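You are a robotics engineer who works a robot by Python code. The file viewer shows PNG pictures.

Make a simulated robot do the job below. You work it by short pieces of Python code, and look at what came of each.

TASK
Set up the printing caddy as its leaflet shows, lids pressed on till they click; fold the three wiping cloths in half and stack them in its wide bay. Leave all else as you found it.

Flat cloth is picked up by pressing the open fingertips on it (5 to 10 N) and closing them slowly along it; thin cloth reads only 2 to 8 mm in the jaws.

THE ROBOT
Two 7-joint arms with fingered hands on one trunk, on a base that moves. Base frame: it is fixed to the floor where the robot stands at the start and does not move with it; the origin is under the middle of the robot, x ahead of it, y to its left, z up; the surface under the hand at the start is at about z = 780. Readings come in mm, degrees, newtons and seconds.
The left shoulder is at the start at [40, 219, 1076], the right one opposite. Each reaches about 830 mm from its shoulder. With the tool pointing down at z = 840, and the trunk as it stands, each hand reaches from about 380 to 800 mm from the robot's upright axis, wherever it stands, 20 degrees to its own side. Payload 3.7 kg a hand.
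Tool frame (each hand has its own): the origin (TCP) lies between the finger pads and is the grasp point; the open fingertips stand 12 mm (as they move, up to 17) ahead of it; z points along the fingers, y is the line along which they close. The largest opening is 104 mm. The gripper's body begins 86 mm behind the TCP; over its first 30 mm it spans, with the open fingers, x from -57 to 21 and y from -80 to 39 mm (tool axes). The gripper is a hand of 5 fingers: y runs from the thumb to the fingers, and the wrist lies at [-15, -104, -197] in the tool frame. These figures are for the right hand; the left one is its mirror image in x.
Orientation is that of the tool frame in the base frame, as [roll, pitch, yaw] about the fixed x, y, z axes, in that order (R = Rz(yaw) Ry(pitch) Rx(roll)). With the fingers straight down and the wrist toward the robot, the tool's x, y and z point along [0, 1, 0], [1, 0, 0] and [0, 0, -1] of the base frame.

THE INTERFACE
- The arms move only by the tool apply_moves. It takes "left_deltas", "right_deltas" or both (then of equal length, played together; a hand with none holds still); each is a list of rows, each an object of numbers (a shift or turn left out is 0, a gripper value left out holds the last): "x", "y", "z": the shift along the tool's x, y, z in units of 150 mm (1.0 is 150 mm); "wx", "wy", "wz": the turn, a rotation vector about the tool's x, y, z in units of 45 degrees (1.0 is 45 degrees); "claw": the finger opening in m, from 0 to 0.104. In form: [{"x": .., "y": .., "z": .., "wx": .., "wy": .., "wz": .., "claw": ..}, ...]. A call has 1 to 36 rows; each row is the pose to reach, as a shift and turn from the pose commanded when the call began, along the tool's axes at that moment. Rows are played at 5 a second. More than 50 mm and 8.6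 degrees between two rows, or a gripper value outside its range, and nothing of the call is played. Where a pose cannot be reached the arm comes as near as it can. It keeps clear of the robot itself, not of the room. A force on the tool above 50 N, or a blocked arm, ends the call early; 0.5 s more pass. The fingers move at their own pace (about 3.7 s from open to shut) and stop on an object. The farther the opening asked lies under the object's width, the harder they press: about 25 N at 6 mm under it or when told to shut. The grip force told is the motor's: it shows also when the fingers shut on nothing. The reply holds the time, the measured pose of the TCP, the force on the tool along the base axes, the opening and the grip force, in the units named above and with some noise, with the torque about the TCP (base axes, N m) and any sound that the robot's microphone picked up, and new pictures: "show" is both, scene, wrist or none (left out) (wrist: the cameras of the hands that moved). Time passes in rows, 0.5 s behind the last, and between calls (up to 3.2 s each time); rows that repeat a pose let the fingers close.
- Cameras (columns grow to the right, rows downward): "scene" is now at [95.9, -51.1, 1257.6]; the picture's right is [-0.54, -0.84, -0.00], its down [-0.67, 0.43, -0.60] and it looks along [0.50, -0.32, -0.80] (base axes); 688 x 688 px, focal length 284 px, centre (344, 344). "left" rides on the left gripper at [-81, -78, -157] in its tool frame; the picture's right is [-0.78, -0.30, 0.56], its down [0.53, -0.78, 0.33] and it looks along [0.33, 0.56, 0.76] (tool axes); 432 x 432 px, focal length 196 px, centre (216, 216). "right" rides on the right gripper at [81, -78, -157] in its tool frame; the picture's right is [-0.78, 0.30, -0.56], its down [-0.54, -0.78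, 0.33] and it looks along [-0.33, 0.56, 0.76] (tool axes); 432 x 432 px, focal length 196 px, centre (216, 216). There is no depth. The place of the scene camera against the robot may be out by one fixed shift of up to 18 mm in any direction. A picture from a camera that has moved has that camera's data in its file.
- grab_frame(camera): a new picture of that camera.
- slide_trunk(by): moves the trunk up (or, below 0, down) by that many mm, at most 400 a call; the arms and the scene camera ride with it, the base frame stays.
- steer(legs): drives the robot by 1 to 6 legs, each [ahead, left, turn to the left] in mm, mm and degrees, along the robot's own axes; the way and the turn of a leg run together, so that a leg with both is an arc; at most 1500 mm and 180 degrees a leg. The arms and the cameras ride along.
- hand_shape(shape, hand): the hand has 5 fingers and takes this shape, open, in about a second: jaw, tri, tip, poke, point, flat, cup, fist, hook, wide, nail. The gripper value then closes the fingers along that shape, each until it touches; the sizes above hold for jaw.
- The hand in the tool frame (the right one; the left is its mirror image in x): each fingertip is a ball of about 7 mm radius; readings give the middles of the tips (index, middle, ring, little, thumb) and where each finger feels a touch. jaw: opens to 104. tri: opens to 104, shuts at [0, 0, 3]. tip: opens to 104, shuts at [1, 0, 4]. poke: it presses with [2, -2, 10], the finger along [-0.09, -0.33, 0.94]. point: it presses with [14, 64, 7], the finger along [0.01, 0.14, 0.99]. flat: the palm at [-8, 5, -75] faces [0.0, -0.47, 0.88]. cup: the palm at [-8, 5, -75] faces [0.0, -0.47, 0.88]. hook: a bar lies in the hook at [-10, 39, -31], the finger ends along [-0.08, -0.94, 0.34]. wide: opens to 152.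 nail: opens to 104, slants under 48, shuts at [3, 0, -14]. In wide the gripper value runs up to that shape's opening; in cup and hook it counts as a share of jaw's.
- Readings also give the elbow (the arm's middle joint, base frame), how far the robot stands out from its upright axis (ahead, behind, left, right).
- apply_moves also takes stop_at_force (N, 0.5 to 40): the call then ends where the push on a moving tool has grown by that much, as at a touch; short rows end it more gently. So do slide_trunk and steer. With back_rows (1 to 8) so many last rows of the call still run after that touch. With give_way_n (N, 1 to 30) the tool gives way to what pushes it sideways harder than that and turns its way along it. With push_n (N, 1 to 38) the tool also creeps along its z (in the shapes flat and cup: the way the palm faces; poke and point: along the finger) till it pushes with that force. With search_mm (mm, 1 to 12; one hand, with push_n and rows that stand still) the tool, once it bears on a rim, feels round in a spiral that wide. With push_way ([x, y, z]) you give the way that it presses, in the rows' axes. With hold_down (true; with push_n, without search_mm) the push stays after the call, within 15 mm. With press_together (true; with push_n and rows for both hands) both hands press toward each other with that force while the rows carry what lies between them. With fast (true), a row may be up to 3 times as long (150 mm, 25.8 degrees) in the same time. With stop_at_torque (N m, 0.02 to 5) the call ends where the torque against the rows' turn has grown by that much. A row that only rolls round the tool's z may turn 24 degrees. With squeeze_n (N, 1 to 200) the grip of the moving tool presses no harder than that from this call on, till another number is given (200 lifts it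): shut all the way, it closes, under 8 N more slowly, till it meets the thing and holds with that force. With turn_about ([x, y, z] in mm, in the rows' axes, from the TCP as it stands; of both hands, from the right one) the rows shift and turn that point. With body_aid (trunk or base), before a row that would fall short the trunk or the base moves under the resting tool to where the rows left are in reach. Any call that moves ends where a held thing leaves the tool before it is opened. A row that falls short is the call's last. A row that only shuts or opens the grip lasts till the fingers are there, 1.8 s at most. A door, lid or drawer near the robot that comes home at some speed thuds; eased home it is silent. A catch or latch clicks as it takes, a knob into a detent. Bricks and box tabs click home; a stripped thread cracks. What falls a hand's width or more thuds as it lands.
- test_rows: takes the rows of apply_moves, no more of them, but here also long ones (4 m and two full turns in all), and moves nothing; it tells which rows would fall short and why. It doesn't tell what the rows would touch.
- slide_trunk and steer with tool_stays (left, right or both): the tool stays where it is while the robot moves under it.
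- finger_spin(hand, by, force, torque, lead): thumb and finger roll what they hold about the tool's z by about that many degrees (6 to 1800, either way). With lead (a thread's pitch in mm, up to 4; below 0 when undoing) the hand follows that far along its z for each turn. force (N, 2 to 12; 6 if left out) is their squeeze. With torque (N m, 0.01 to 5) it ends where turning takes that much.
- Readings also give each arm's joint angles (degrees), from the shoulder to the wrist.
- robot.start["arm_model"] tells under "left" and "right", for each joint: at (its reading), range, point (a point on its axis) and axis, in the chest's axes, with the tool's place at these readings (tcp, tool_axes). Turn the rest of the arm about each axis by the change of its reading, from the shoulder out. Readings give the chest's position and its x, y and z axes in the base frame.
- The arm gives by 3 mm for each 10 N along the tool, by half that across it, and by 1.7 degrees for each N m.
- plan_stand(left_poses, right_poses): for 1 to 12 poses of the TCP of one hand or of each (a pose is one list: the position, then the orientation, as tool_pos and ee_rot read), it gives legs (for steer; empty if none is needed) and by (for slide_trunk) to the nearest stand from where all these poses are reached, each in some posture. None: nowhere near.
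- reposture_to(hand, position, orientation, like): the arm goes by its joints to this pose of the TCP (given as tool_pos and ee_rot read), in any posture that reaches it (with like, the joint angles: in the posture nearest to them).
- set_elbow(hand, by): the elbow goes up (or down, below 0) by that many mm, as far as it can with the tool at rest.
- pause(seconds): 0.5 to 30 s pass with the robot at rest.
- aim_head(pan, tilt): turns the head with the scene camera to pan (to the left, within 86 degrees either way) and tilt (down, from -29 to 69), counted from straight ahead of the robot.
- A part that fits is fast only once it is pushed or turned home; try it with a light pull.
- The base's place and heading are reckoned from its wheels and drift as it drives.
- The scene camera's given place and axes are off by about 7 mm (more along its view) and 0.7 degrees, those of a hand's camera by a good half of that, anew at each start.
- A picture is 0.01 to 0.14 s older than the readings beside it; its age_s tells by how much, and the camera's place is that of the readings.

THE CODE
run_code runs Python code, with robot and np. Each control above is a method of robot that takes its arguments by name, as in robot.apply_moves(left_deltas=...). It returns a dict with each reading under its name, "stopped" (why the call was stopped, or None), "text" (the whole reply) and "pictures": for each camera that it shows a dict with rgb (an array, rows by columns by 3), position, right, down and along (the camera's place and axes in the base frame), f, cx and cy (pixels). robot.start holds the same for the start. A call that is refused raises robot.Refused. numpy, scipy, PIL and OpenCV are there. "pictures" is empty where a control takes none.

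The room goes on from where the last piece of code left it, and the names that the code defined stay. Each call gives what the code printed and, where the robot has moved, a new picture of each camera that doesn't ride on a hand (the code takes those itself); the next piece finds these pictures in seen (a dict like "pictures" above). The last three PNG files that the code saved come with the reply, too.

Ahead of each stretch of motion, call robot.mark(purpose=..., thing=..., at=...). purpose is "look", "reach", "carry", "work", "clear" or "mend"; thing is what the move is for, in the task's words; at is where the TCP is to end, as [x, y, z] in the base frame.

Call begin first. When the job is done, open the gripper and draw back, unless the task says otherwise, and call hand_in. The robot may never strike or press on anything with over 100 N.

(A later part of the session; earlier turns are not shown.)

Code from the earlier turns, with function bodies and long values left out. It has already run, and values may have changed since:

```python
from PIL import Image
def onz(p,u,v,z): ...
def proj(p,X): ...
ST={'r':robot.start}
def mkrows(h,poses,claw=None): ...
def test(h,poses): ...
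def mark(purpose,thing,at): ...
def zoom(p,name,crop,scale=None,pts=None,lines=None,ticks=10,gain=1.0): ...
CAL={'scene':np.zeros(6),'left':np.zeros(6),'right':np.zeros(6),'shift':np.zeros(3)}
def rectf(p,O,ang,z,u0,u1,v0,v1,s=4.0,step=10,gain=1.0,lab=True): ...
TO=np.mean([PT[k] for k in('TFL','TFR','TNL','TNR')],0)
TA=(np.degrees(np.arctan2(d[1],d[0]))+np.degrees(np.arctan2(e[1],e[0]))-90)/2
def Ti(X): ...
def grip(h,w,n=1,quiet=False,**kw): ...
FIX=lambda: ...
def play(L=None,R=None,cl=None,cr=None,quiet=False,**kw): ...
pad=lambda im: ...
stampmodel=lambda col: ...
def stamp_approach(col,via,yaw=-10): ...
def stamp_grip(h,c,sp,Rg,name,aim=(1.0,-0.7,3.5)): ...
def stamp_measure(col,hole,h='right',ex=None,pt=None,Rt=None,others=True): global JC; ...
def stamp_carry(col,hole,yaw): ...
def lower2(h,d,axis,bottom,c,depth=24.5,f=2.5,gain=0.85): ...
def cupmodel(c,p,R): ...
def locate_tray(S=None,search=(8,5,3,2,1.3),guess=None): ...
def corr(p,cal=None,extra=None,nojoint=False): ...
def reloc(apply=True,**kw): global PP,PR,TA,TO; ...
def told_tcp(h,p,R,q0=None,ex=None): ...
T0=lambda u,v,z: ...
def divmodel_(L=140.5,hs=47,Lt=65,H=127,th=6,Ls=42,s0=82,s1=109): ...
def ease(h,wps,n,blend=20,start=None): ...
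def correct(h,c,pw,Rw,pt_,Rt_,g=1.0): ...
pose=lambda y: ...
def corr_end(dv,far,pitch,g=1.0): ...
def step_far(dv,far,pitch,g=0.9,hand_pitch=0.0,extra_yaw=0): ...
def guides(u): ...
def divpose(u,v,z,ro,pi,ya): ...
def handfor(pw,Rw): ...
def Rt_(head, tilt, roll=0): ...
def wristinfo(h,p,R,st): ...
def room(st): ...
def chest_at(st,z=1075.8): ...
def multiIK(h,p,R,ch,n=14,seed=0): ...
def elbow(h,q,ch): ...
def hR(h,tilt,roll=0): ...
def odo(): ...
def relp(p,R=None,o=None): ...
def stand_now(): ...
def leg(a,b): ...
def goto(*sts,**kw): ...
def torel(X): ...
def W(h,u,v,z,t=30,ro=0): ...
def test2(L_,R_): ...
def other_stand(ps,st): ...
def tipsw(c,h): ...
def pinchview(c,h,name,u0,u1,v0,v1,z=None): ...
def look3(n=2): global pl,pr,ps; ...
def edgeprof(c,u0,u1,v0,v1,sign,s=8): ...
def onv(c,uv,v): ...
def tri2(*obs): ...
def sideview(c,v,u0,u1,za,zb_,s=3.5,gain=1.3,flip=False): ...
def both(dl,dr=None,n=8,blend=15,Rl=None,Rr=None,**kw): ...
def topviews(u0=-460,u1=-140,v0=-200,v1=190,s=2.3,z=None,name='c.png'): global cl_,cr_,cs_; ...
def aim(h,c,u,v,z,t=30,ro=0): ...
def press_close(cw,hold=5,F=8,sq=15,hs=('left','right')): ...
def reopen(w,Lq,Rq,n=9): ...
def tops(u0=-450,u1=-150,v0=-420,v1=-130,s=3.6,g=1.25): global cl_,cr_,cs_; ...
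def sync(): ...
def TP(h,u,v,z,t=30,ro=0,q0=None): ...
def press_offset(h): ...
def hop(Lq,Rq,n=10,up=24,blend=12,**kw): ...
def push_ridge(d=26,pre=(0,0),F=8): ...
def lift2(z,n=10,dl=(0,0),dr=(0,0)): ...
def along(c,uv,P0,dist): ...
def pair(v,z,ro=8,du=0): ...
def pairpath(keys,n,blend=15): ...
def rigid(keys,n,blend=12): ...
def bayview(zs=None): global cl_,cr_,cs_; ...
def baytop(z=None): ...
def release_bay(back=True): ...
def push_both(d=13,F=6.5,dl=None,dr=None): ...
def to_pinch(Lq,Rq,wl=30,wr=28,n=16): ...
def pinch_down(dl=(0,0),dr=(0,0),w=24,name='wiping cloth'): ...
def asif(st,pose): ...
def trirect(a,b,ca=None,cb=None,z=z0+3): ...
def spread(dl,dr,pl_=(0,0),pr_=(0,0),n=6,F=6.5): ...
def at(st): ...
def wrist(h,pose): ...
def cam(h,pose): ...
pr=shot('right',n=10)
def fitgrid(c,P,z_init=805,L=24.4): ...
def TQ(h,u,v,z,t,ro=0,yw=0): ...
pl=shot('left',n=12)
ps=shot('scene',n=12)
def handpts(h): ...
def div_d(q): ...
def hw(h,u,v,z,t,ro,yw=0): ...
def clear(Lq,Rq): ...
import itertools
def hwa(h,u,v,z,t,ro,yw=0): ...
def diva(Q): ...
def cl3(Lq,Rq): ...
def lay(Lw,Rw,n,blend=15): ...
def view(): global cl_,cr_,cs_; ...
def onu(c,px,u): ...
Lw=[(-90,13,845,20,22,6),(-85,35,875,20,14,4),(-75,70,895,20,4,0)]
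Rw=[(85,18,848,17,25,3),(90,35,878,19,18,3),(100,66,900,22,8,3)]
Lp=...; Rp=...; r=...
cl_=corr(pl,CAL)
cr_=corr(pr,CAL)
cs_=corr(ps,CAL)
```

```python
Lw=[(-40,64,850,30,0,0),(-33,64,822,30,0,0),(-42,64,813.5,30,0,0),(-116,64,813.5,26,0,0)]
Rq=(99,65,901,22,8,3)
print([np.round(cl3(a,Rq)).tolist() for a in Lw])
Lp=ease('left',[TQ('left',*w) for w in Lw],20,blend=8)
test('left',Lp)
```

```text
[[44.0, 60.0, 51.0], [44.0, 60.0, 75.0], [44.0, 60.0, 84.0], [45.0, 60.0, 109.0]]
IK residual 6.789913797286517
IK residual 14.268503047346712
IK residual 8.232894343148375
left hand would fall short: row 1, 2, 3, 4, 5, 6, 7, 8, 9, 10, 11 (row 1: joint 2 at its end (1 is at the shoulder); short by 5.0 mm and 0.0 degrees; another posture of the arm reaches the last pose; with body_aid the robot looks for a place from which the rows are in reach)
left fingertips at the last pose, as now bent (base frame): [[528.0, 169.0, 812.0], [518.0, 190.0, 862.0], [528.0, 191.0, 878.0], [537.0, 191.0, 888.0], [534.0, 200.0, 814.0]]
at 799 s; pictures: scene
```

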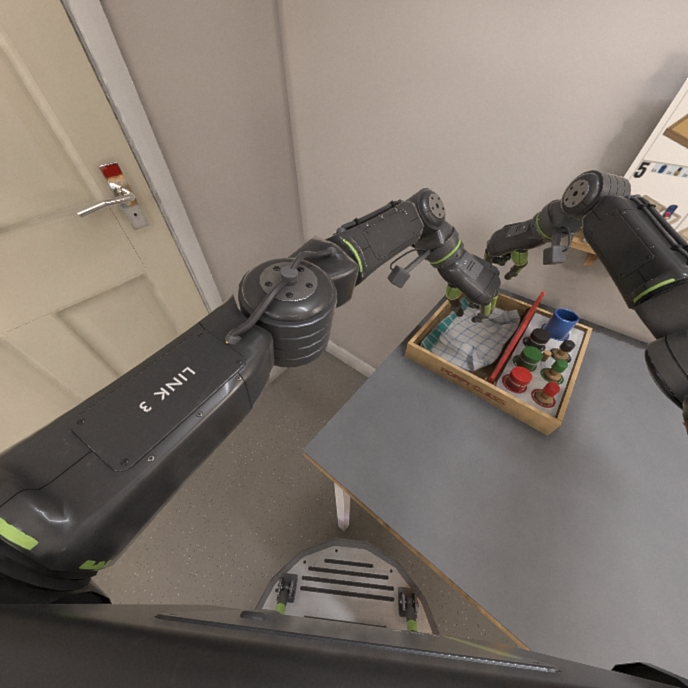

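```python
for t,yw in ((38,0),(34,10),(30,15),(30,25)):
    Lw=[(-46,64,850,t,0,yw),(-37,64,822,t,0,yw),(-46,64,813,t,0,yw),(-114,64,813,t-4,0,yw)]
    print(t,yw,[np.round(cl3(a,Rq)).tolist() for a in Lw])
    Lp=ease('left',[TQ('left',*w) for w in Lw],20,blend=8)
    r=robot.test_rows(left_deltas=mkrows('left',Lp)); print(r['text'].split('\n')[0])
```

```text
38 0 [[44.0, 60.0, 58.0], [44.0, 60.0, 80.0], [44.0, 60.0, 90.0], [45.0, 60.0, 117.0]]
every row is in reach
34 10 [[38.0, 60.0, 53.0], [37.0, 60.0, 76.0], [37.0, 60.0, 86.0], [40.0, 60.0, 110.0]]
every row is in reach
30 15 [[36.0, 60.0, 51.0], [34.0, 60.0, 75.0], [34.0, 60.0, 84.0], [38.0, 60.0, 105.0]]
every row is in reach
30 25 [[29.0, 60.0, 50.0], [26.0, 60.0, 73.0], [26.0, 60.0, 83.0], [33.0, 60.0, 104.0]]
every row is in reach
at 799 s; pictures: scene
```

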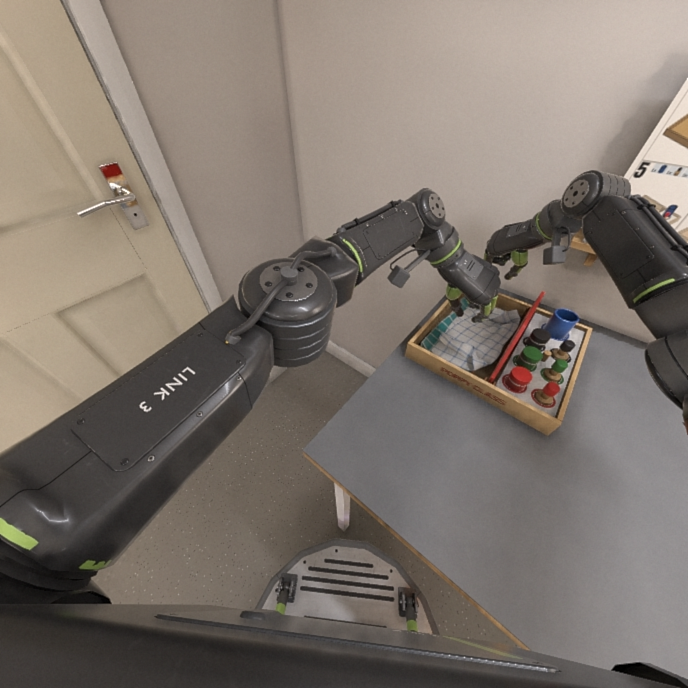

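```python
Lw=[(-48,65,855,30,0,10),(-38,64,828,33,0,11),(-39,64,814,33,0,11)]
Lp=ease('left',[TQ('left',*w) for w in Lw],10,blend=8)
r=test('left',Lp)
if 'every row is in reach' in r['text']:
    mark('reach','wiping cloth',Lp[-1][0])
    clh=dict(cl_)
    r=play(L=Lp,cl=36); view()
    zoom(pl,'a.png',(170,200,320,350),scale=6.5,gain=1.4)
    print([np.round(Ti(x),1) for x in tipsw(cl_,'left')])
```

```text
every row is in reach
left fingertips at the last pose, as now bent (base frame): [[607.0, 156.0, 813.0], [587.0, 174.0, 861.0], [595.0, 178.0, 877.0], [602.0, 179.0, 889.0], [607.0, 187.0, 814.0]]
t 800.9 stopped: None
  left [605.5, 169.7, 816.2] [179.9, -32.9, 0.7] F [-0.3, -0.2, 0.1] M [0.04, -0.04, 0.06] w 36.2 gf 0.0 q [82, -15, -94, 35, 117, -41, -89]
a.png origin 150 180 scale 4.5
b.png origin 0 80 scale 3.3
c.png origin 390 230 scale 5.5
[-39.3  63.3 813.2] [ 98.7  65.1 900.8]
a.png origin 170 200 scale 6.5
[array([-32.1,  39.2, 810.4]), array([-42.3,  89.7, 810.4])]
at 801 s; pictures: scene, b.png, c.png, a.png
```

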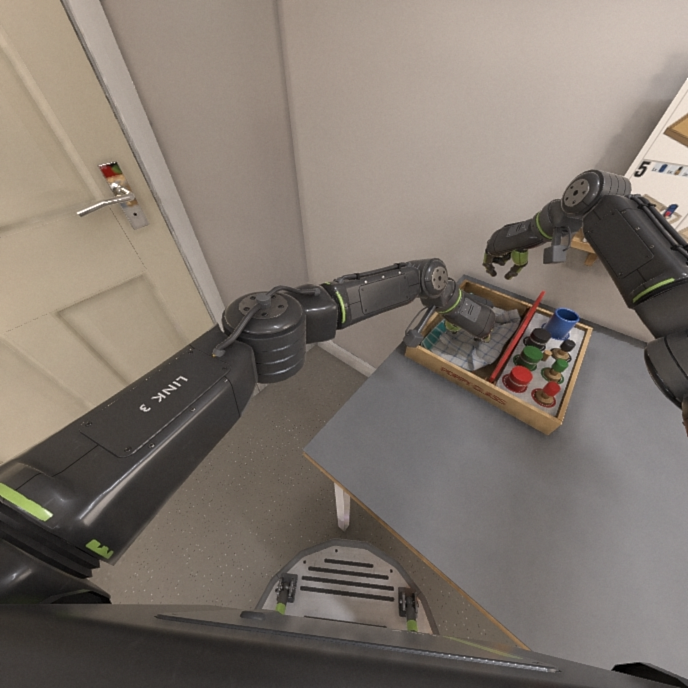

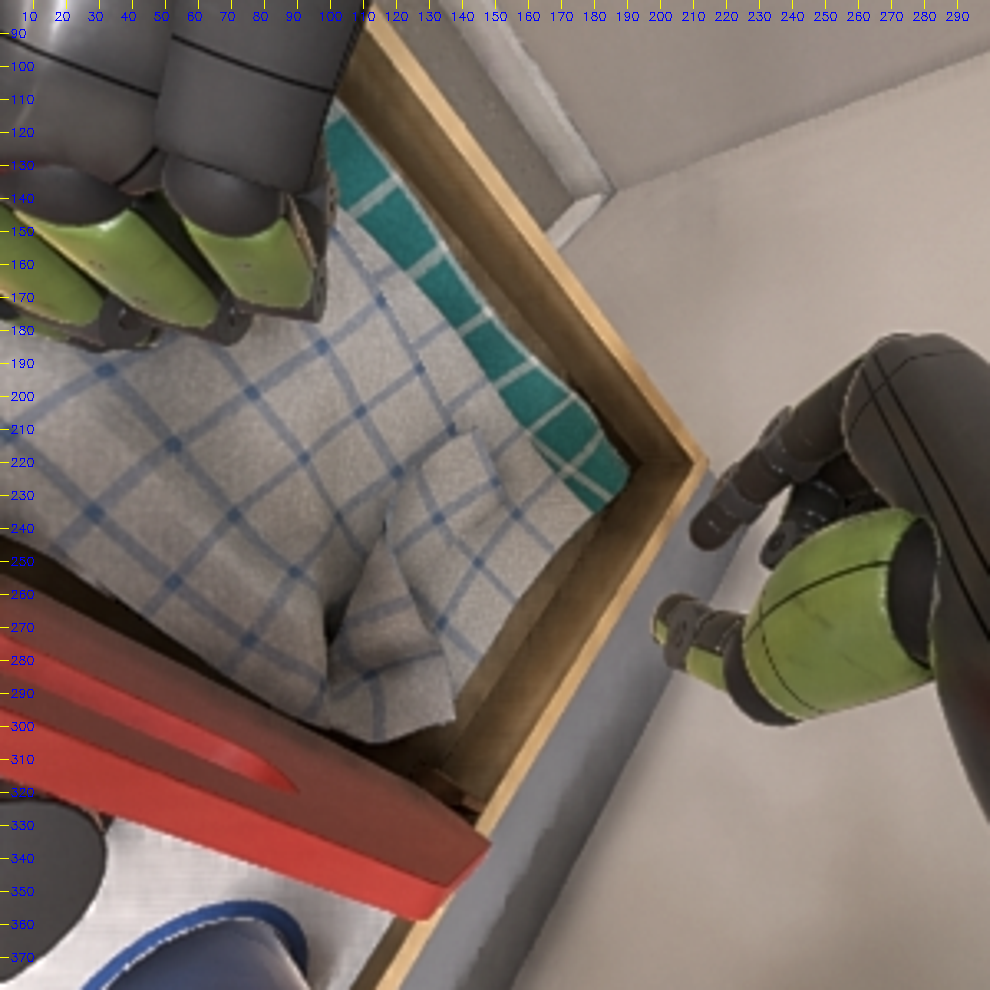

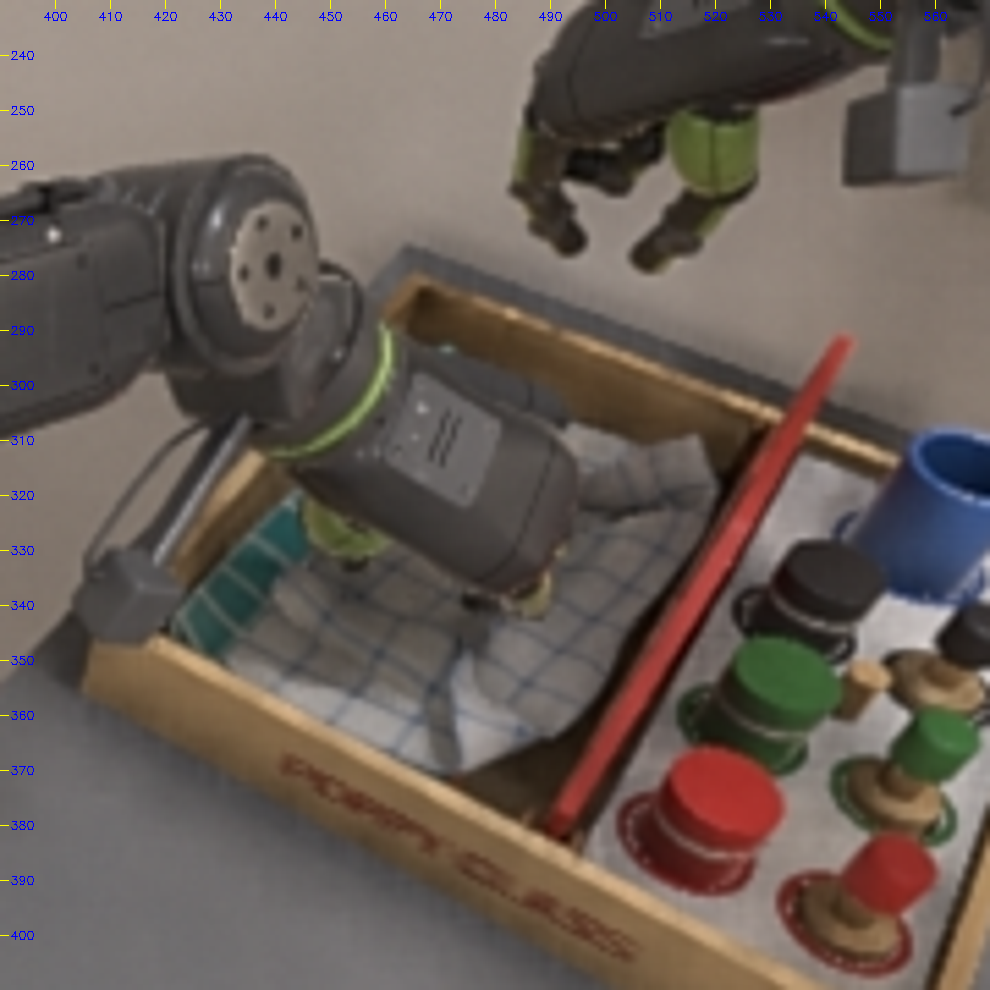

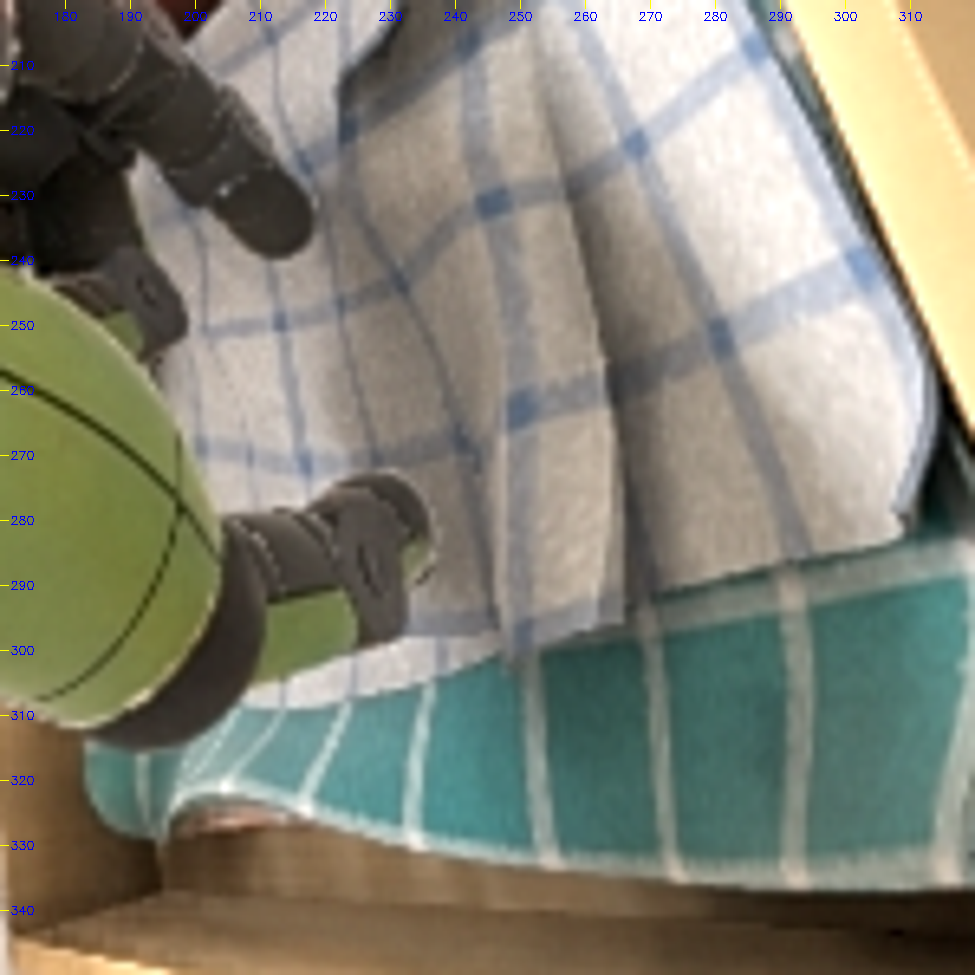

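```python
for n,a,b in (('flat1',(303,261),(280.5,251.5)),('flat2',(291.5,244),(267.5,222)),('flap r1l1',(282,270),(250,263)),('flap r1l2',(276.5,250),(245.5,231)),('r3l1',(268.5,279.5),(241,268)),('r4l1',(255,284.5),(227,271)),('r5l1',(243,287.5),(217,271.5)),('r4l2',(249.5,267),(222.5,247)),('scoop',(255.5,243),(223,219.5)),('r3l2',(262.5,261),(231.5,243))):
    print(n,tri2((clh,a),(cl_,b)))
print([proj(cl_,x) for x in tipsw(cl_,'left')])
```

```text
flat1 (array([-99. ,  83.7, 794.4]), [np.float64(0.2), np.float64(0.3)])
flat2 (array([-96.2,  59.2, 793.4]), [np.float64(0.3), np.float64(0.5)])
flap r1l1 (array([-76.9,  84. , 806.6]), [np.float64(0.2), np.float64(0.2)])
flap r1l2 (array([-80.4,  59.2, 804.1]), [np.float64(0.4), np.float64(0.5)])
r3l1 (array([-44.4,  80.9, 794.2]), [np.float64(0.2), np.float64(0.2)])
r4l1 (array([-21.9,  77.8, 796.7]), [np.float64(0.3), np.float64(0.4)])
r5l1 (array([  2.5,  72.2, 795.8]), [np.float64(0.1), np.float64(0.1)])
r4l2 (array([-22.3,  52.2, 795.1]), [np.float64(0.2), np.float64(0.3)])
scoop (array([-58.8,  36.7, 808.6]), [np.float64(0.2), np.float64(0.3)])
r3l2 (array([-53.3,  59.3, 802.6]), [np.float64(0.5), np.float64(0.7)])
[array([210.8, 233.3]), array([227.4, 281.1])]
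at 801 s; pictures: none, as the robot has not moved
```

```python
Lw=[(-41,64,809,33,0,11),(-75,65,808.5,29,0,11),(-111,67,808.5,22,0,11)]
Lp=ease('left',[TQ('left',*w) for w in Lw],12,blend=3)
r=test('left',Lp)
if 'every row is in reach' in r['text']:
    mark('work','wiping cloth',Lp[-1][0])
    r=play(L=Lp,stop_at_force=5); view()
    zoom(pl,'a.png',(150,190,320,360),scale=5.8,gain=1.4)
    print([np.round(Ti(x),1) for x in tipsw(cl_,'left')])
```

```text
every row is in reach
left fingertips at the last pose, as now bent (base frame): [[537.0, 161.0, 808.0], [526.0, 189.0, 858.0], [537.0, 193.0, 873.0], [546.0, 195.0, 883.0], [536.0, 212.0, 809.0]]
t 804.4 stopped: None
  left [535.0, 186.3, 811.4] [-179.7, -22.2, 0.5] F [0.3, -0.4, 0.6] M [0.06, -0.03, 0.03] w 34.7 gf 0.1 q [83, -4, -94, 57, 109, -46, -70]
a.png origin 150 180 scale 4.5
b.png origin 0 80 scale 3.3
c.png origin 390 230 scale 5.5
[-111.7   66.9  808.2] [ 98.6  65.1 900.8]
a.png origin 150 190 scale 5.8
[array([-105. ,   42.7,  804.8]), array([-115.2,   93.2,  805.3])]
at 804 s; pictures: scene, b.png, c.png, a.png
```

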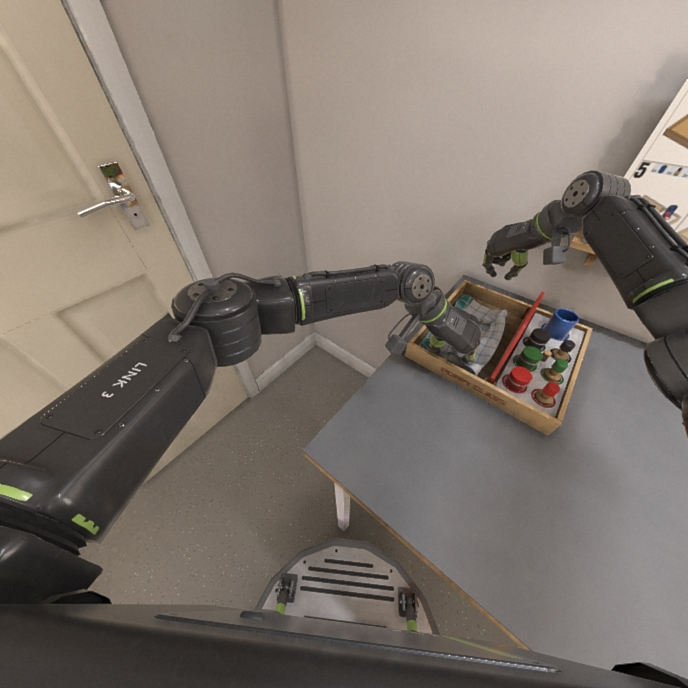

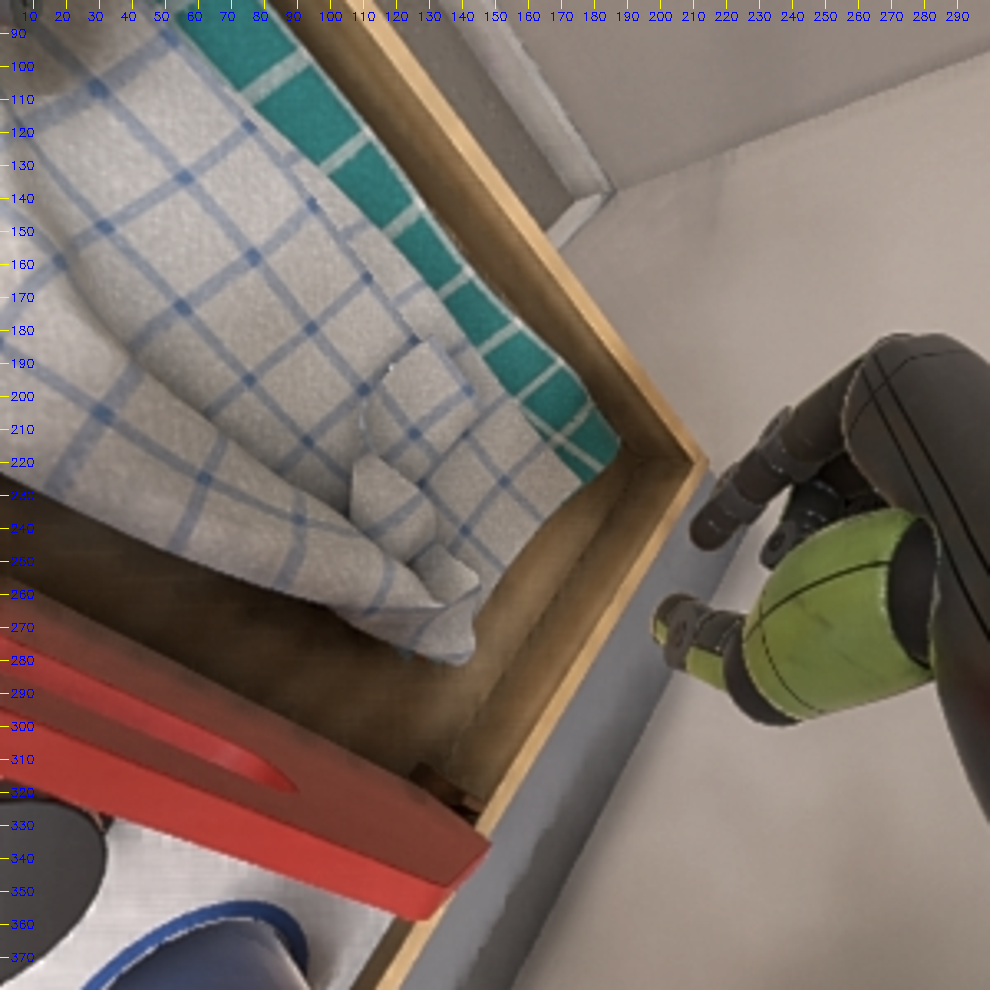

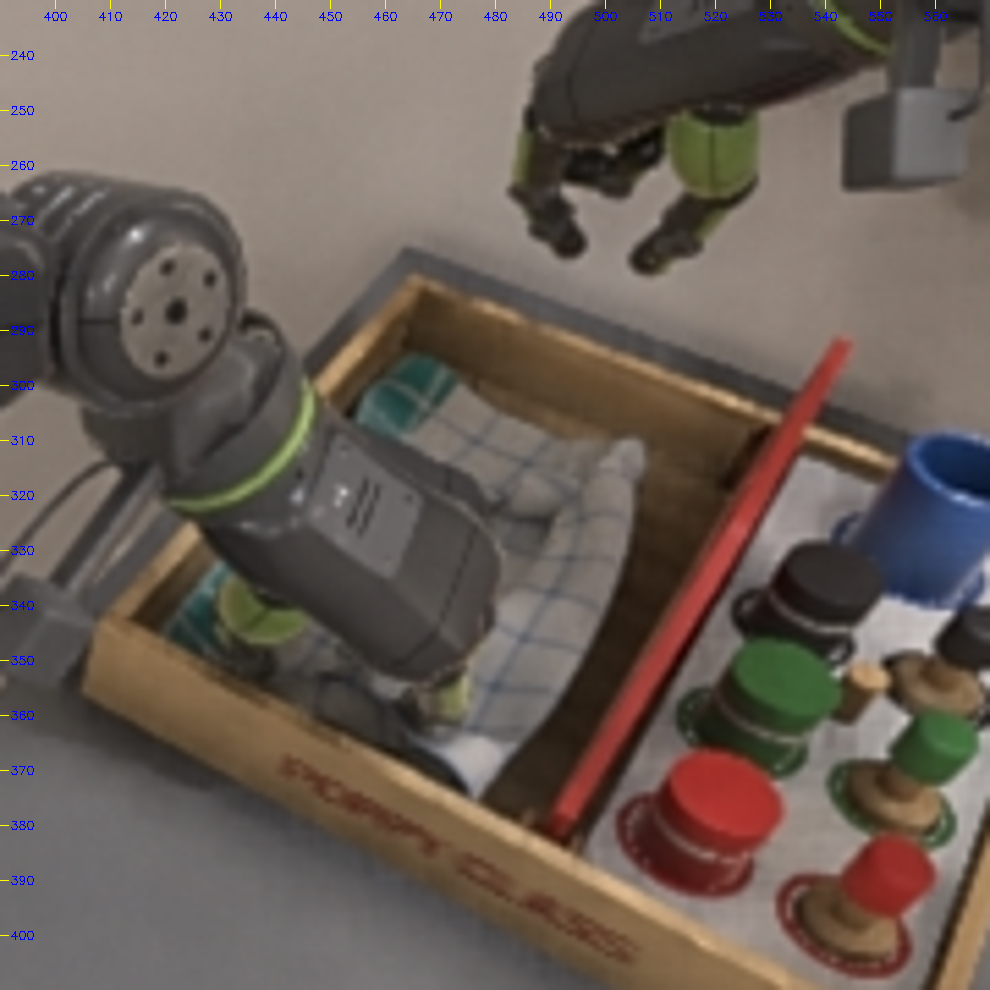

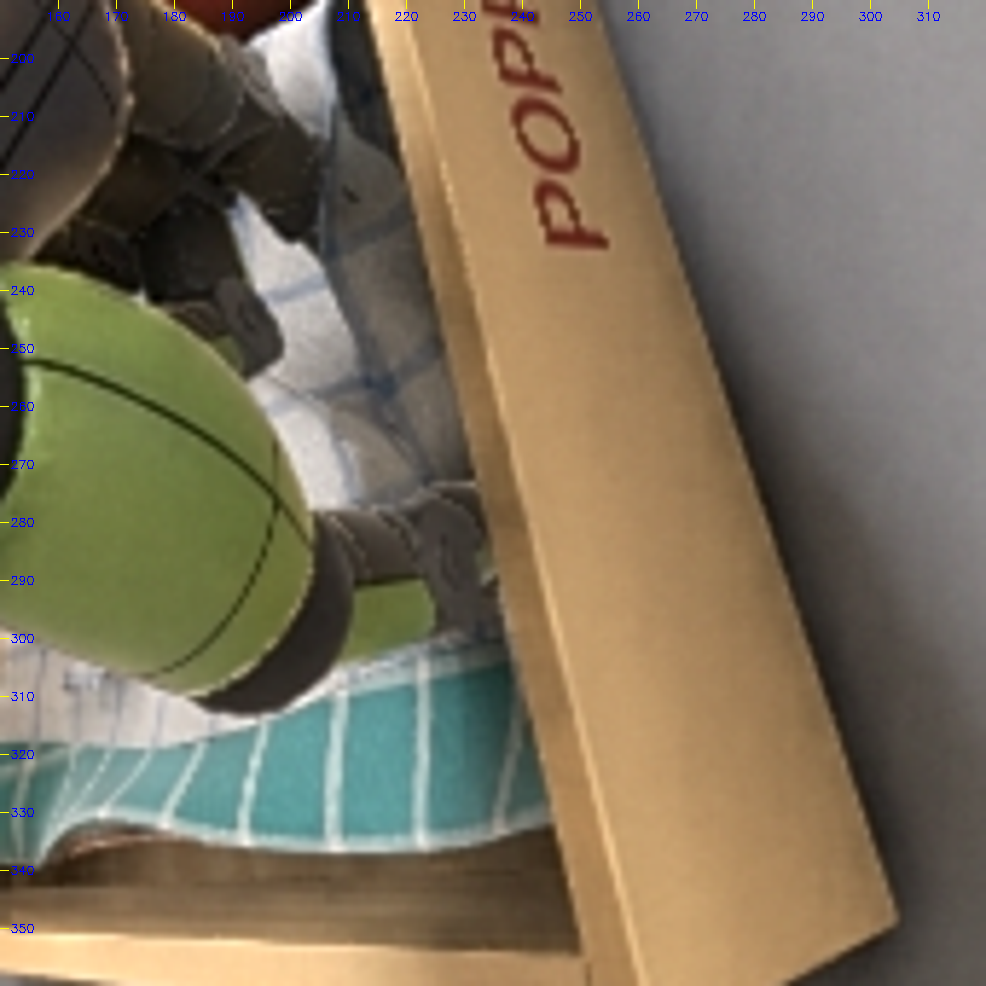

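```python
look3(8); cl_=corr(pl,CAL); cr_=corr(pr,CAL); cs_=corr(ps,CAL)
ims=[rectf(c,TO,TA,797,-160,170,-40,165,s=3,step=20,gain=1.4) for c in (cs_,cr_)]
Image.fromarray(np.hstack(ims)).save('c.png')
zoom(ps,'a.png',(405,290,525,390),scale=8.2,gain=1.5)
zoom(pr,'b.png',(60,160,200,300),scale=7,gain=1.3)
```

```text
a.png origin 405 290 scale 8.2
b.png origin 60 160 scale 7
at 804 s; pictures: c.png, a.png, b.png
```

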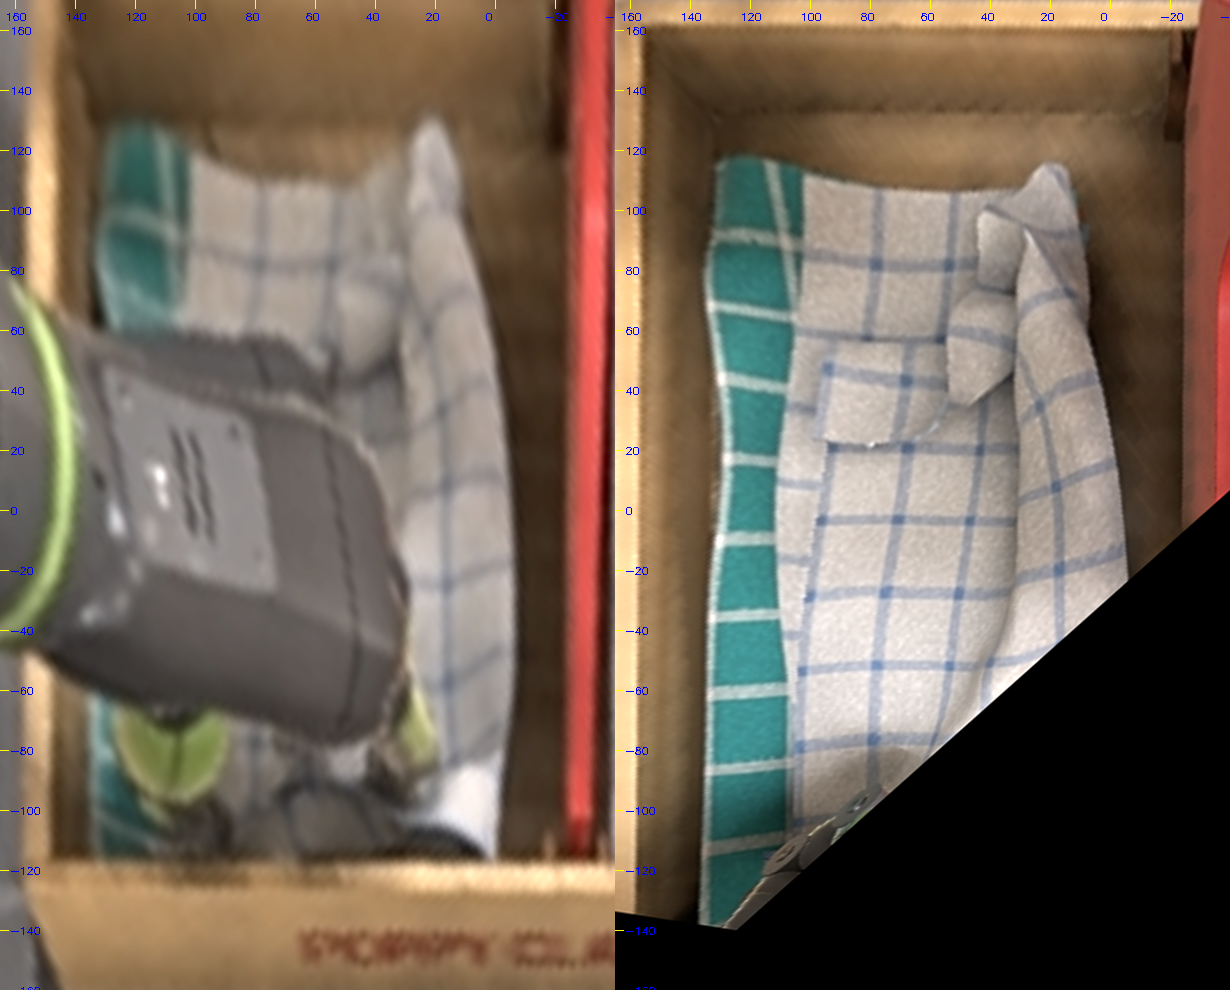

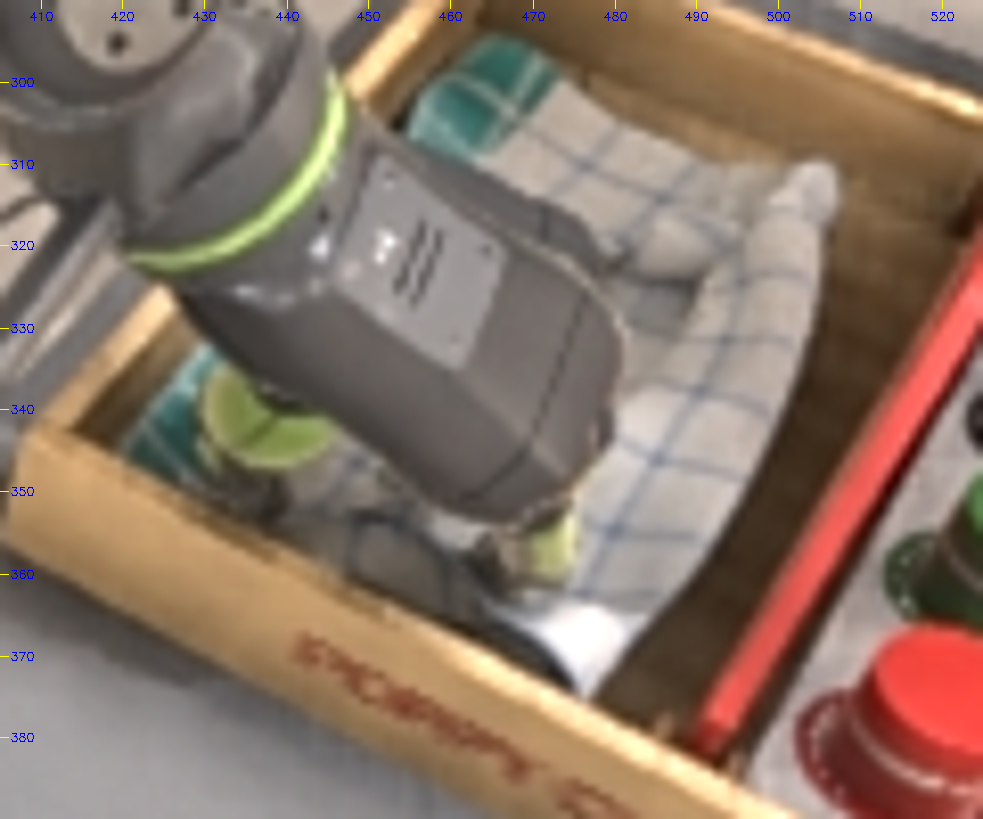

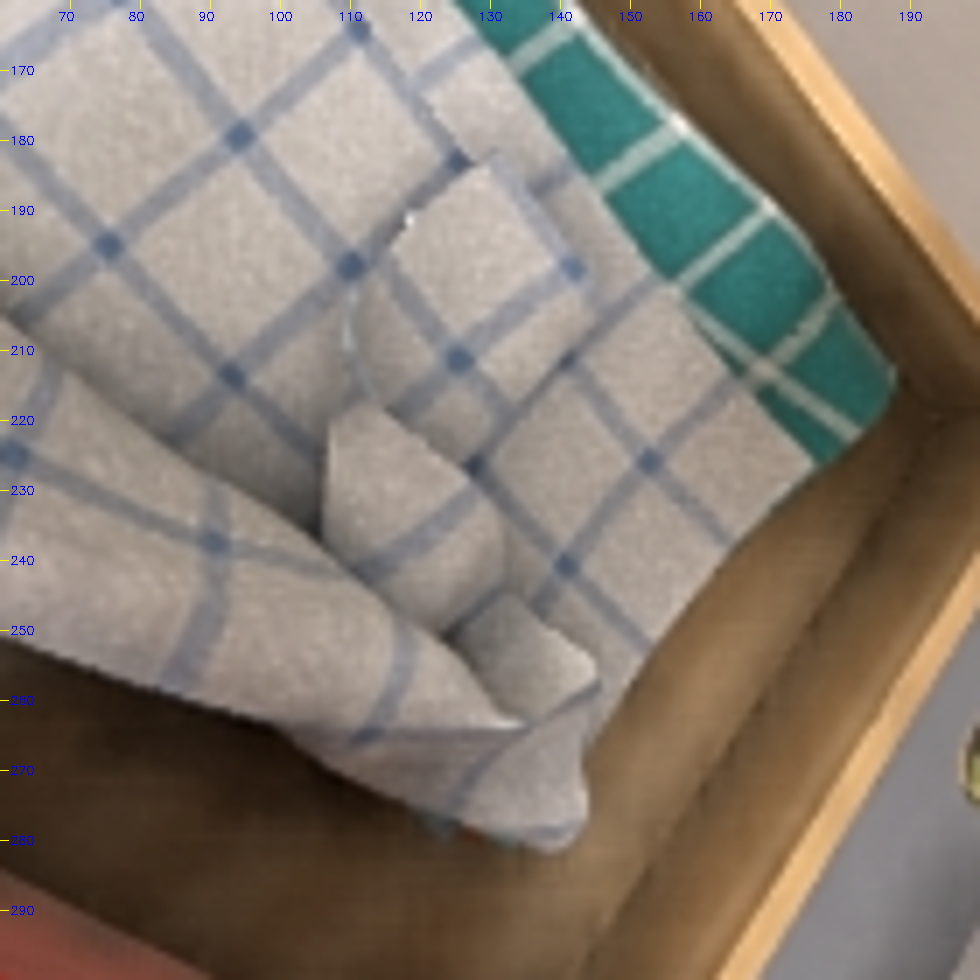

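```python
print('kink',tri2((cr_,(113,217)),(cs_,(481,322))))
print('bump far',tri2((cr_,(131,238)),(cs_,(486,316.5))))
print('foldend',tri2((cr_,(141,280)),(cs_,(505,310.5))))
for z in (800,806,812): print(z,[np.round(Ti(onz(cr_,*uv,z))).tolist() for uv in ((113,217),(131,238),(107,236),(131,182),(111,200),(124,250))])
Lq=(-112,67,808,22,0,11)
for u,v,z in ((42,48,808),(112,52,814)):
    res=[]
    for tr,rr,yr in itertools.product((5,10,15,20,25,30),(0,5,10,15),(-40,-30,-20,-10,0,10,20,30)):
        c=cl3(Lq,(u,v,z,tr,rr,yr))
        if c[1]>15 and c[2]>15: res.append((rr+0.2*abs(yr)-0.3*tr,np.round(c[1:]).tolist(),(tr,rr,yr)))
    res.sort(key=lambda x:x[0]); print(u,[(x[1],x[2]) for x in res[:10]])
```

```text
kink (array([ 33.8,  51.8, 806.9]), [np.float64(0.4), np.float64(0.2)])
bump far (array([ 67.4,  49.2, 801.3]), [np.float64(1.3), np.float64(0.6)])
foldend (array([105.7,  18.6, 810.9]), [np.float64(2.3), np.float64(1.1)])
800 [[36.0, 53.0, 800.0], [68.0, 48.0, 800.0], [45.0, 34.0, 800.0], [23.0, 97.0, 800.0], [22.0, 66.0, 800.0], [70.0, 33.0, 800.0]]
806 [[34.0, 52.0, 806.0], [65.0, 47.0, 806.0], [43.0, 33.0, 806.0], [22.0, 94.0, 806.0], [20.0, 64.0, 806.0], [68.0, 32.0, 806.0]]
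812 [[32.0, 50.0, 812.0], [62.0, 45.0, 812.0], [41.0, 32.0, 812.0], [20.0, 92.0, 812.0], [19.0, 62.0, 812.0], [65.0, 31.0, 812.0]]
42 [([17.0, 17.0], (15, 5, -10)), ([16.0, 28.0], (10, 5, -10)), ([21.0, 41.0], (10, 10, 0)), ([18.0, 25.0], (5, 5, -20)), ([21.0, 52.0], (5, 10, 0)), ([24.0, 23.0], (10, 10, -10)), ([19.0, 61.0], (10, 10, 10)), ([23.0, 18.0], (20, 15, 0)), ([19.0, 17.0], (5, 5, -30)), ([15.0, 68.0], (15, 10, 20))]
112 [([16.0, 33.0], (20, 0, -20)), ([19.0, 16.0], (25, 0, -30)), ([31.0, 18.0], (30, 0, -40)), ([18.0, 47.0], (15, 0, -20)), ([20.0, 27.0], (20, 0, -30)), ([18.0, 129.0], (5, 0, 10)), ([29.0, 25.0], (25, 0, -40)), ([17.0, 62.0], (10, 0, -20)), ([16.0, 140.0], (10, 0, 20)), ([20.0, 40.0], (15, 0, -30))]
at 804 s; pictures: none, as the robot has not moved
```

```python
Rw=[(60,54,865,14,5,-6),(40,47,832,11,3,-10)]
chk=Rw+[(40,47,809,11,3,-10),(75,49,816,15,3,-14),(112,52,814,20,2,-18)]
print([np.round(cl3(Lq,a)).tolist() for a in chk])
r=test('right',ease('right',[TQ('right',*w) for w in chk],24,blend=3))
Rp=ease('right',[TQ('right',*w) for w in Rw],8,blend=10)
if 'every row is in reach' in r['text']:
    mark('reach','wiping cloth',Rp[-1][0])
    crh=dict(cr_)
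    r=play(R=Rp,cr=24); view()
    zoom(pr,'b.png',(140,180,280,320),scale=7,gain=1.3)
    print([np.round(Ti(x),1) for x in tipsw(cr_,'right')])
```

```text
[[42.0, 33.0, 72.0], [42.0, 13.0, 45.0], [42.0, 12.0, 29.0], [42.0, 17.0, 29.0], [42.0, 18.0, 35.0]]
every row is in reach
right fingertips at the last pose, as now bent (base frame): [[760.0, 144.0, 806.0], [743.0, 134.0, 857.0], [753.0, 126.0, 871.0], [760.0, 121.0, 881.0], [745.0, 117.0, 808.0]]
t 806.5 stopped: None
  right [680.3, 139.3, 827.3] [-176.7, 11.5, 160.1] F [-0.1, -0.2, 0.4] M [0.01, -0.04, 0.01] w 24.8 gf 0.1 q [67, 41, -55, 67, 73, -65, -32]
a.png origin 150 180 scale 4.5
b.png origin 0 80 scale 3.3
c.png origin 390 230 scale 5.5
[-111.7   67.   808.2] [ 38.2  46.2 832.5]
b.png origin 140 180 scale 7
[array([ 41.7,  64.4, 827.6]), array([ 35.8,  26.3, 831.3])]
at 807 s; pictures: scene, a.png, c.png, b.png
```

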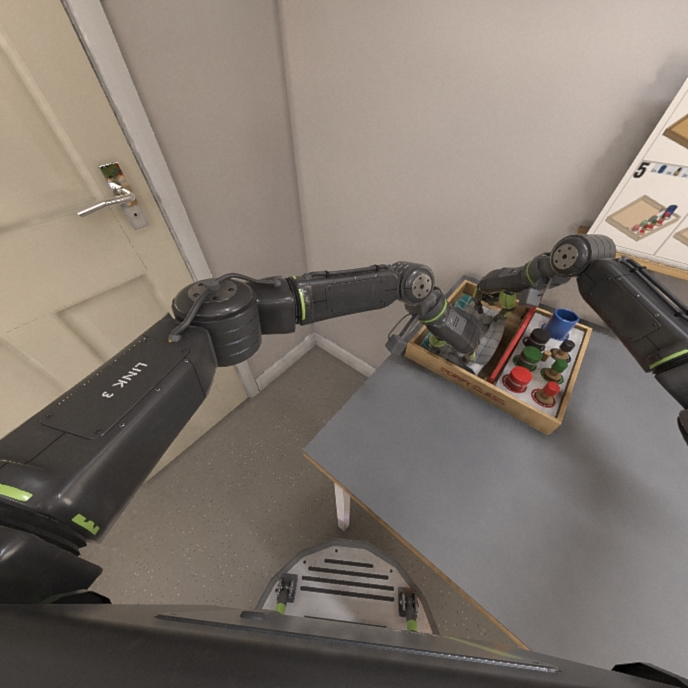

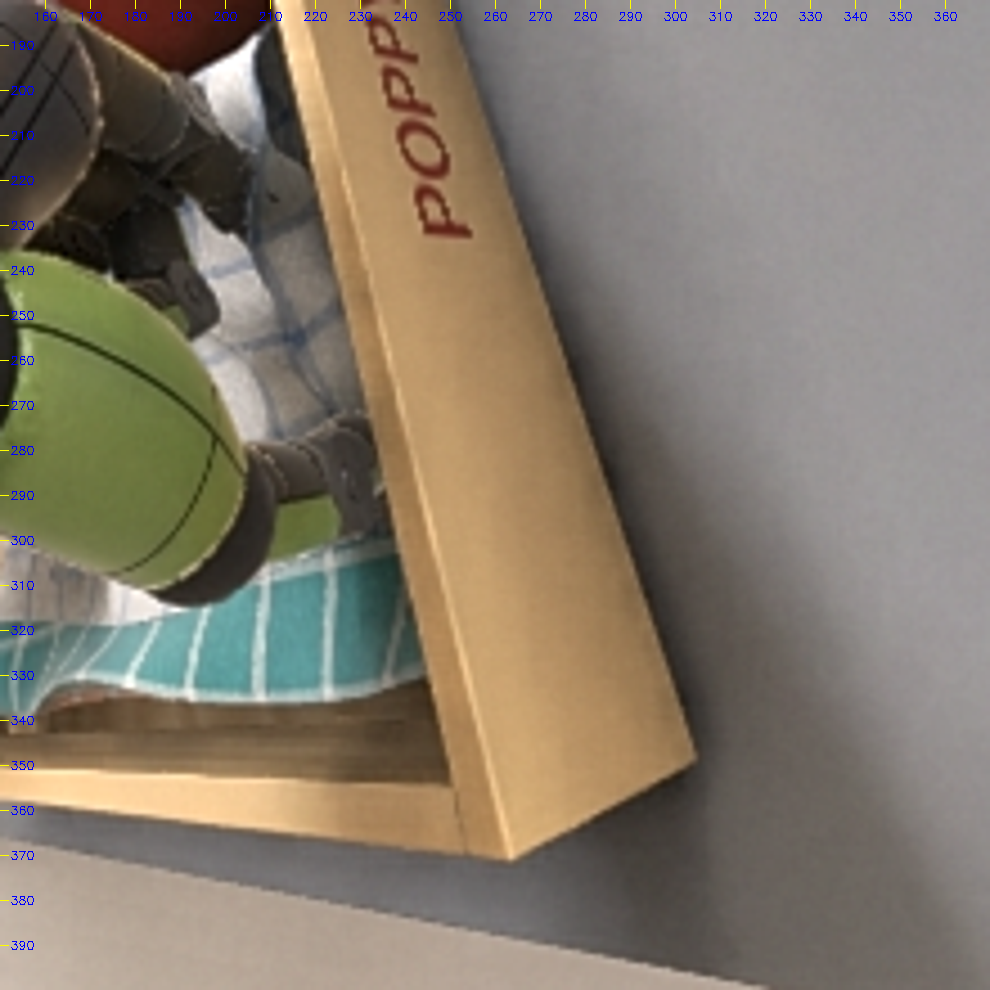

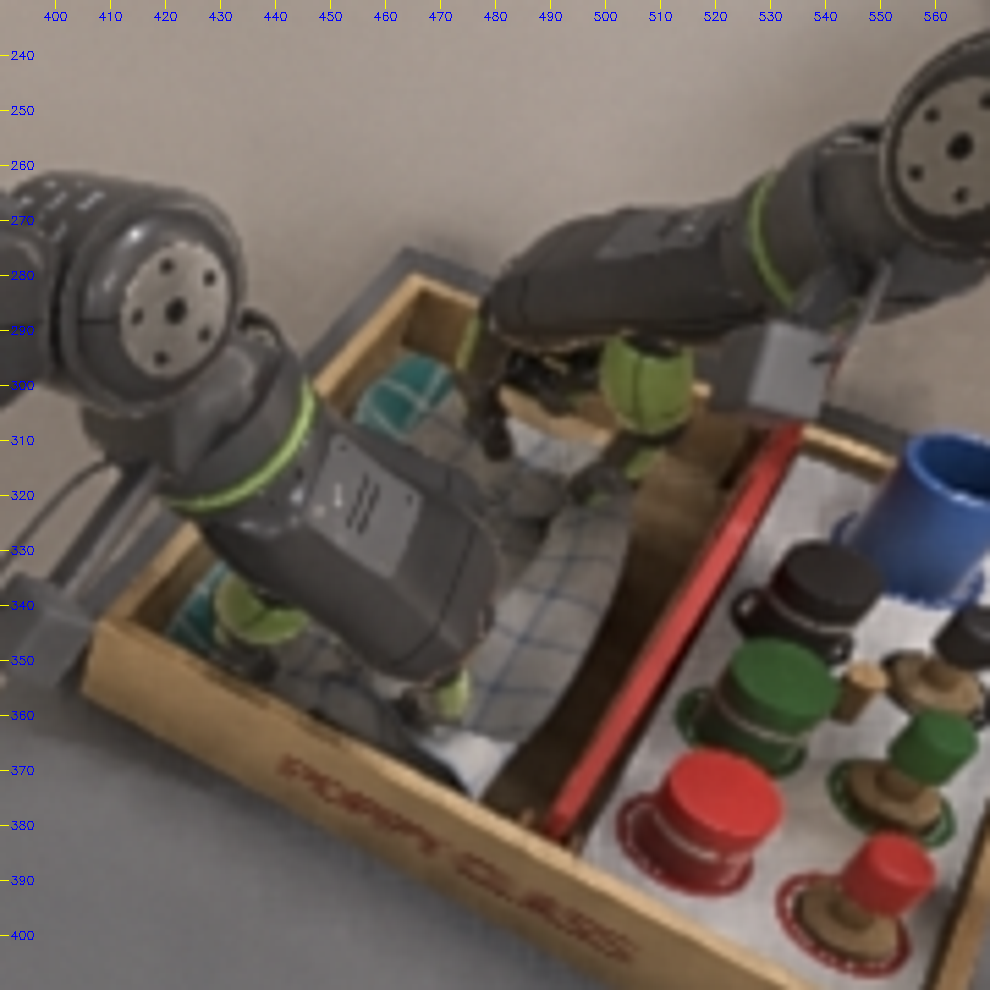

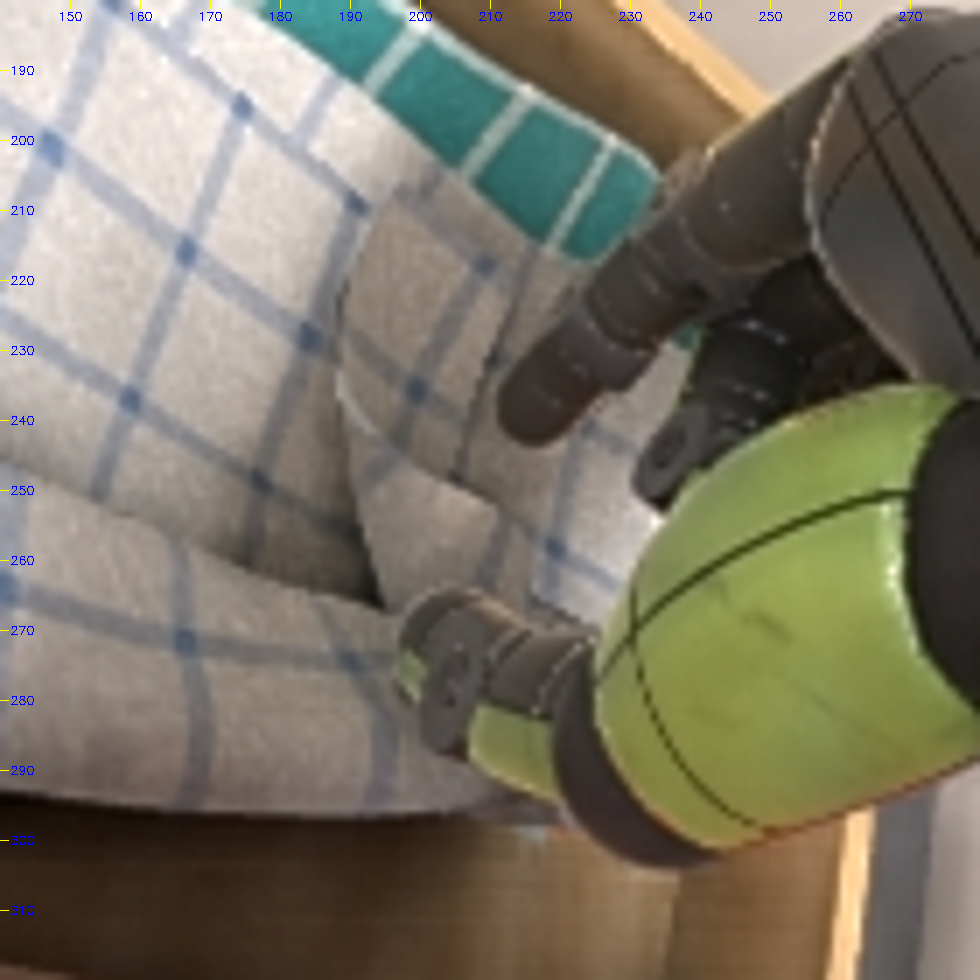

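```python
for n,a,b in (('r7l0',(125,183),(191,209.5)),('r7l1',(110,197.5),(184.5,228)),('r7l2',(93,213.5),(177,248.5)),('r6l1',(94.5,179),(166.5,216)),('flap r9l0',(141.5,198),(209,218)),('flap r9l1',(125.5,211.5),(199.5,235.5)),('kink',(113,217),(193,241.5)),('tri edge',(127,229),(212,253)),('roll a',(91,237),(166.5,271.5)),('roll b',(115,243),(190,274)),('low r9l2',(141,241),(219,258.5)),('low r8l2',(128,226.5),(205,248)),('corner',(131,182),(197,206))):
    print(n,tri2((crh,a),(cr_,b)))
```

```text
r7l0 (array([ 20.6,  92.9, 795.3]), [np.float64(0.1), np.float64(0.1)])
r7l1 (array([ 20.5,  68.9, 794.4]), [np.float64(0.3), np.float64(0.3)])
r7l2 (array([ 20.3,  44.7, 793. ]), [np.float64(0.5), np.float64(0.5)])
r6l1 (array([ -2.7,  73.4, 790.1]), [np.float64(0.0), np.float64(0.0)])
flap r9l0 (array([ 44.7,  92.5, 801.1]), [np.float64(0.4), np.float64(0.4)])
flap r9l1 (array([ 44.1,  69.8, 792.8]), [np.float64(0.6), np.float64(0.6)])
kink (array([ 36.9,  57. , 794.5]), [np.float64(2.4), np.float64(2.3)])
tri edge (array([ 50.9,  49.8, 814.7]), [np.float64(0.5), np.float64(0.5)])
roll a (array([ 56. ,  31. , 723.3]), [np.float64(1.5), np.float64(1.4)])
roll b (array([ 75.8,  36.5, 751.4]), [np.float64(3.4), np.float64(3.2)])
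low r9l2 (array([ 84.5,  55.6, 791.1]), [np.float64(0.5), np.float64(0.5)])
low r8l2 (array([ 59.7,  59.8, 789.2]), [np.float64(1.0), np.float64(1.0)])
corner (array([ 22.6,  96.6, 802.5]), [np.float64(0.5), np.float64(0.5)])
at 807 s; pictures: none, as the robot has not moved
```

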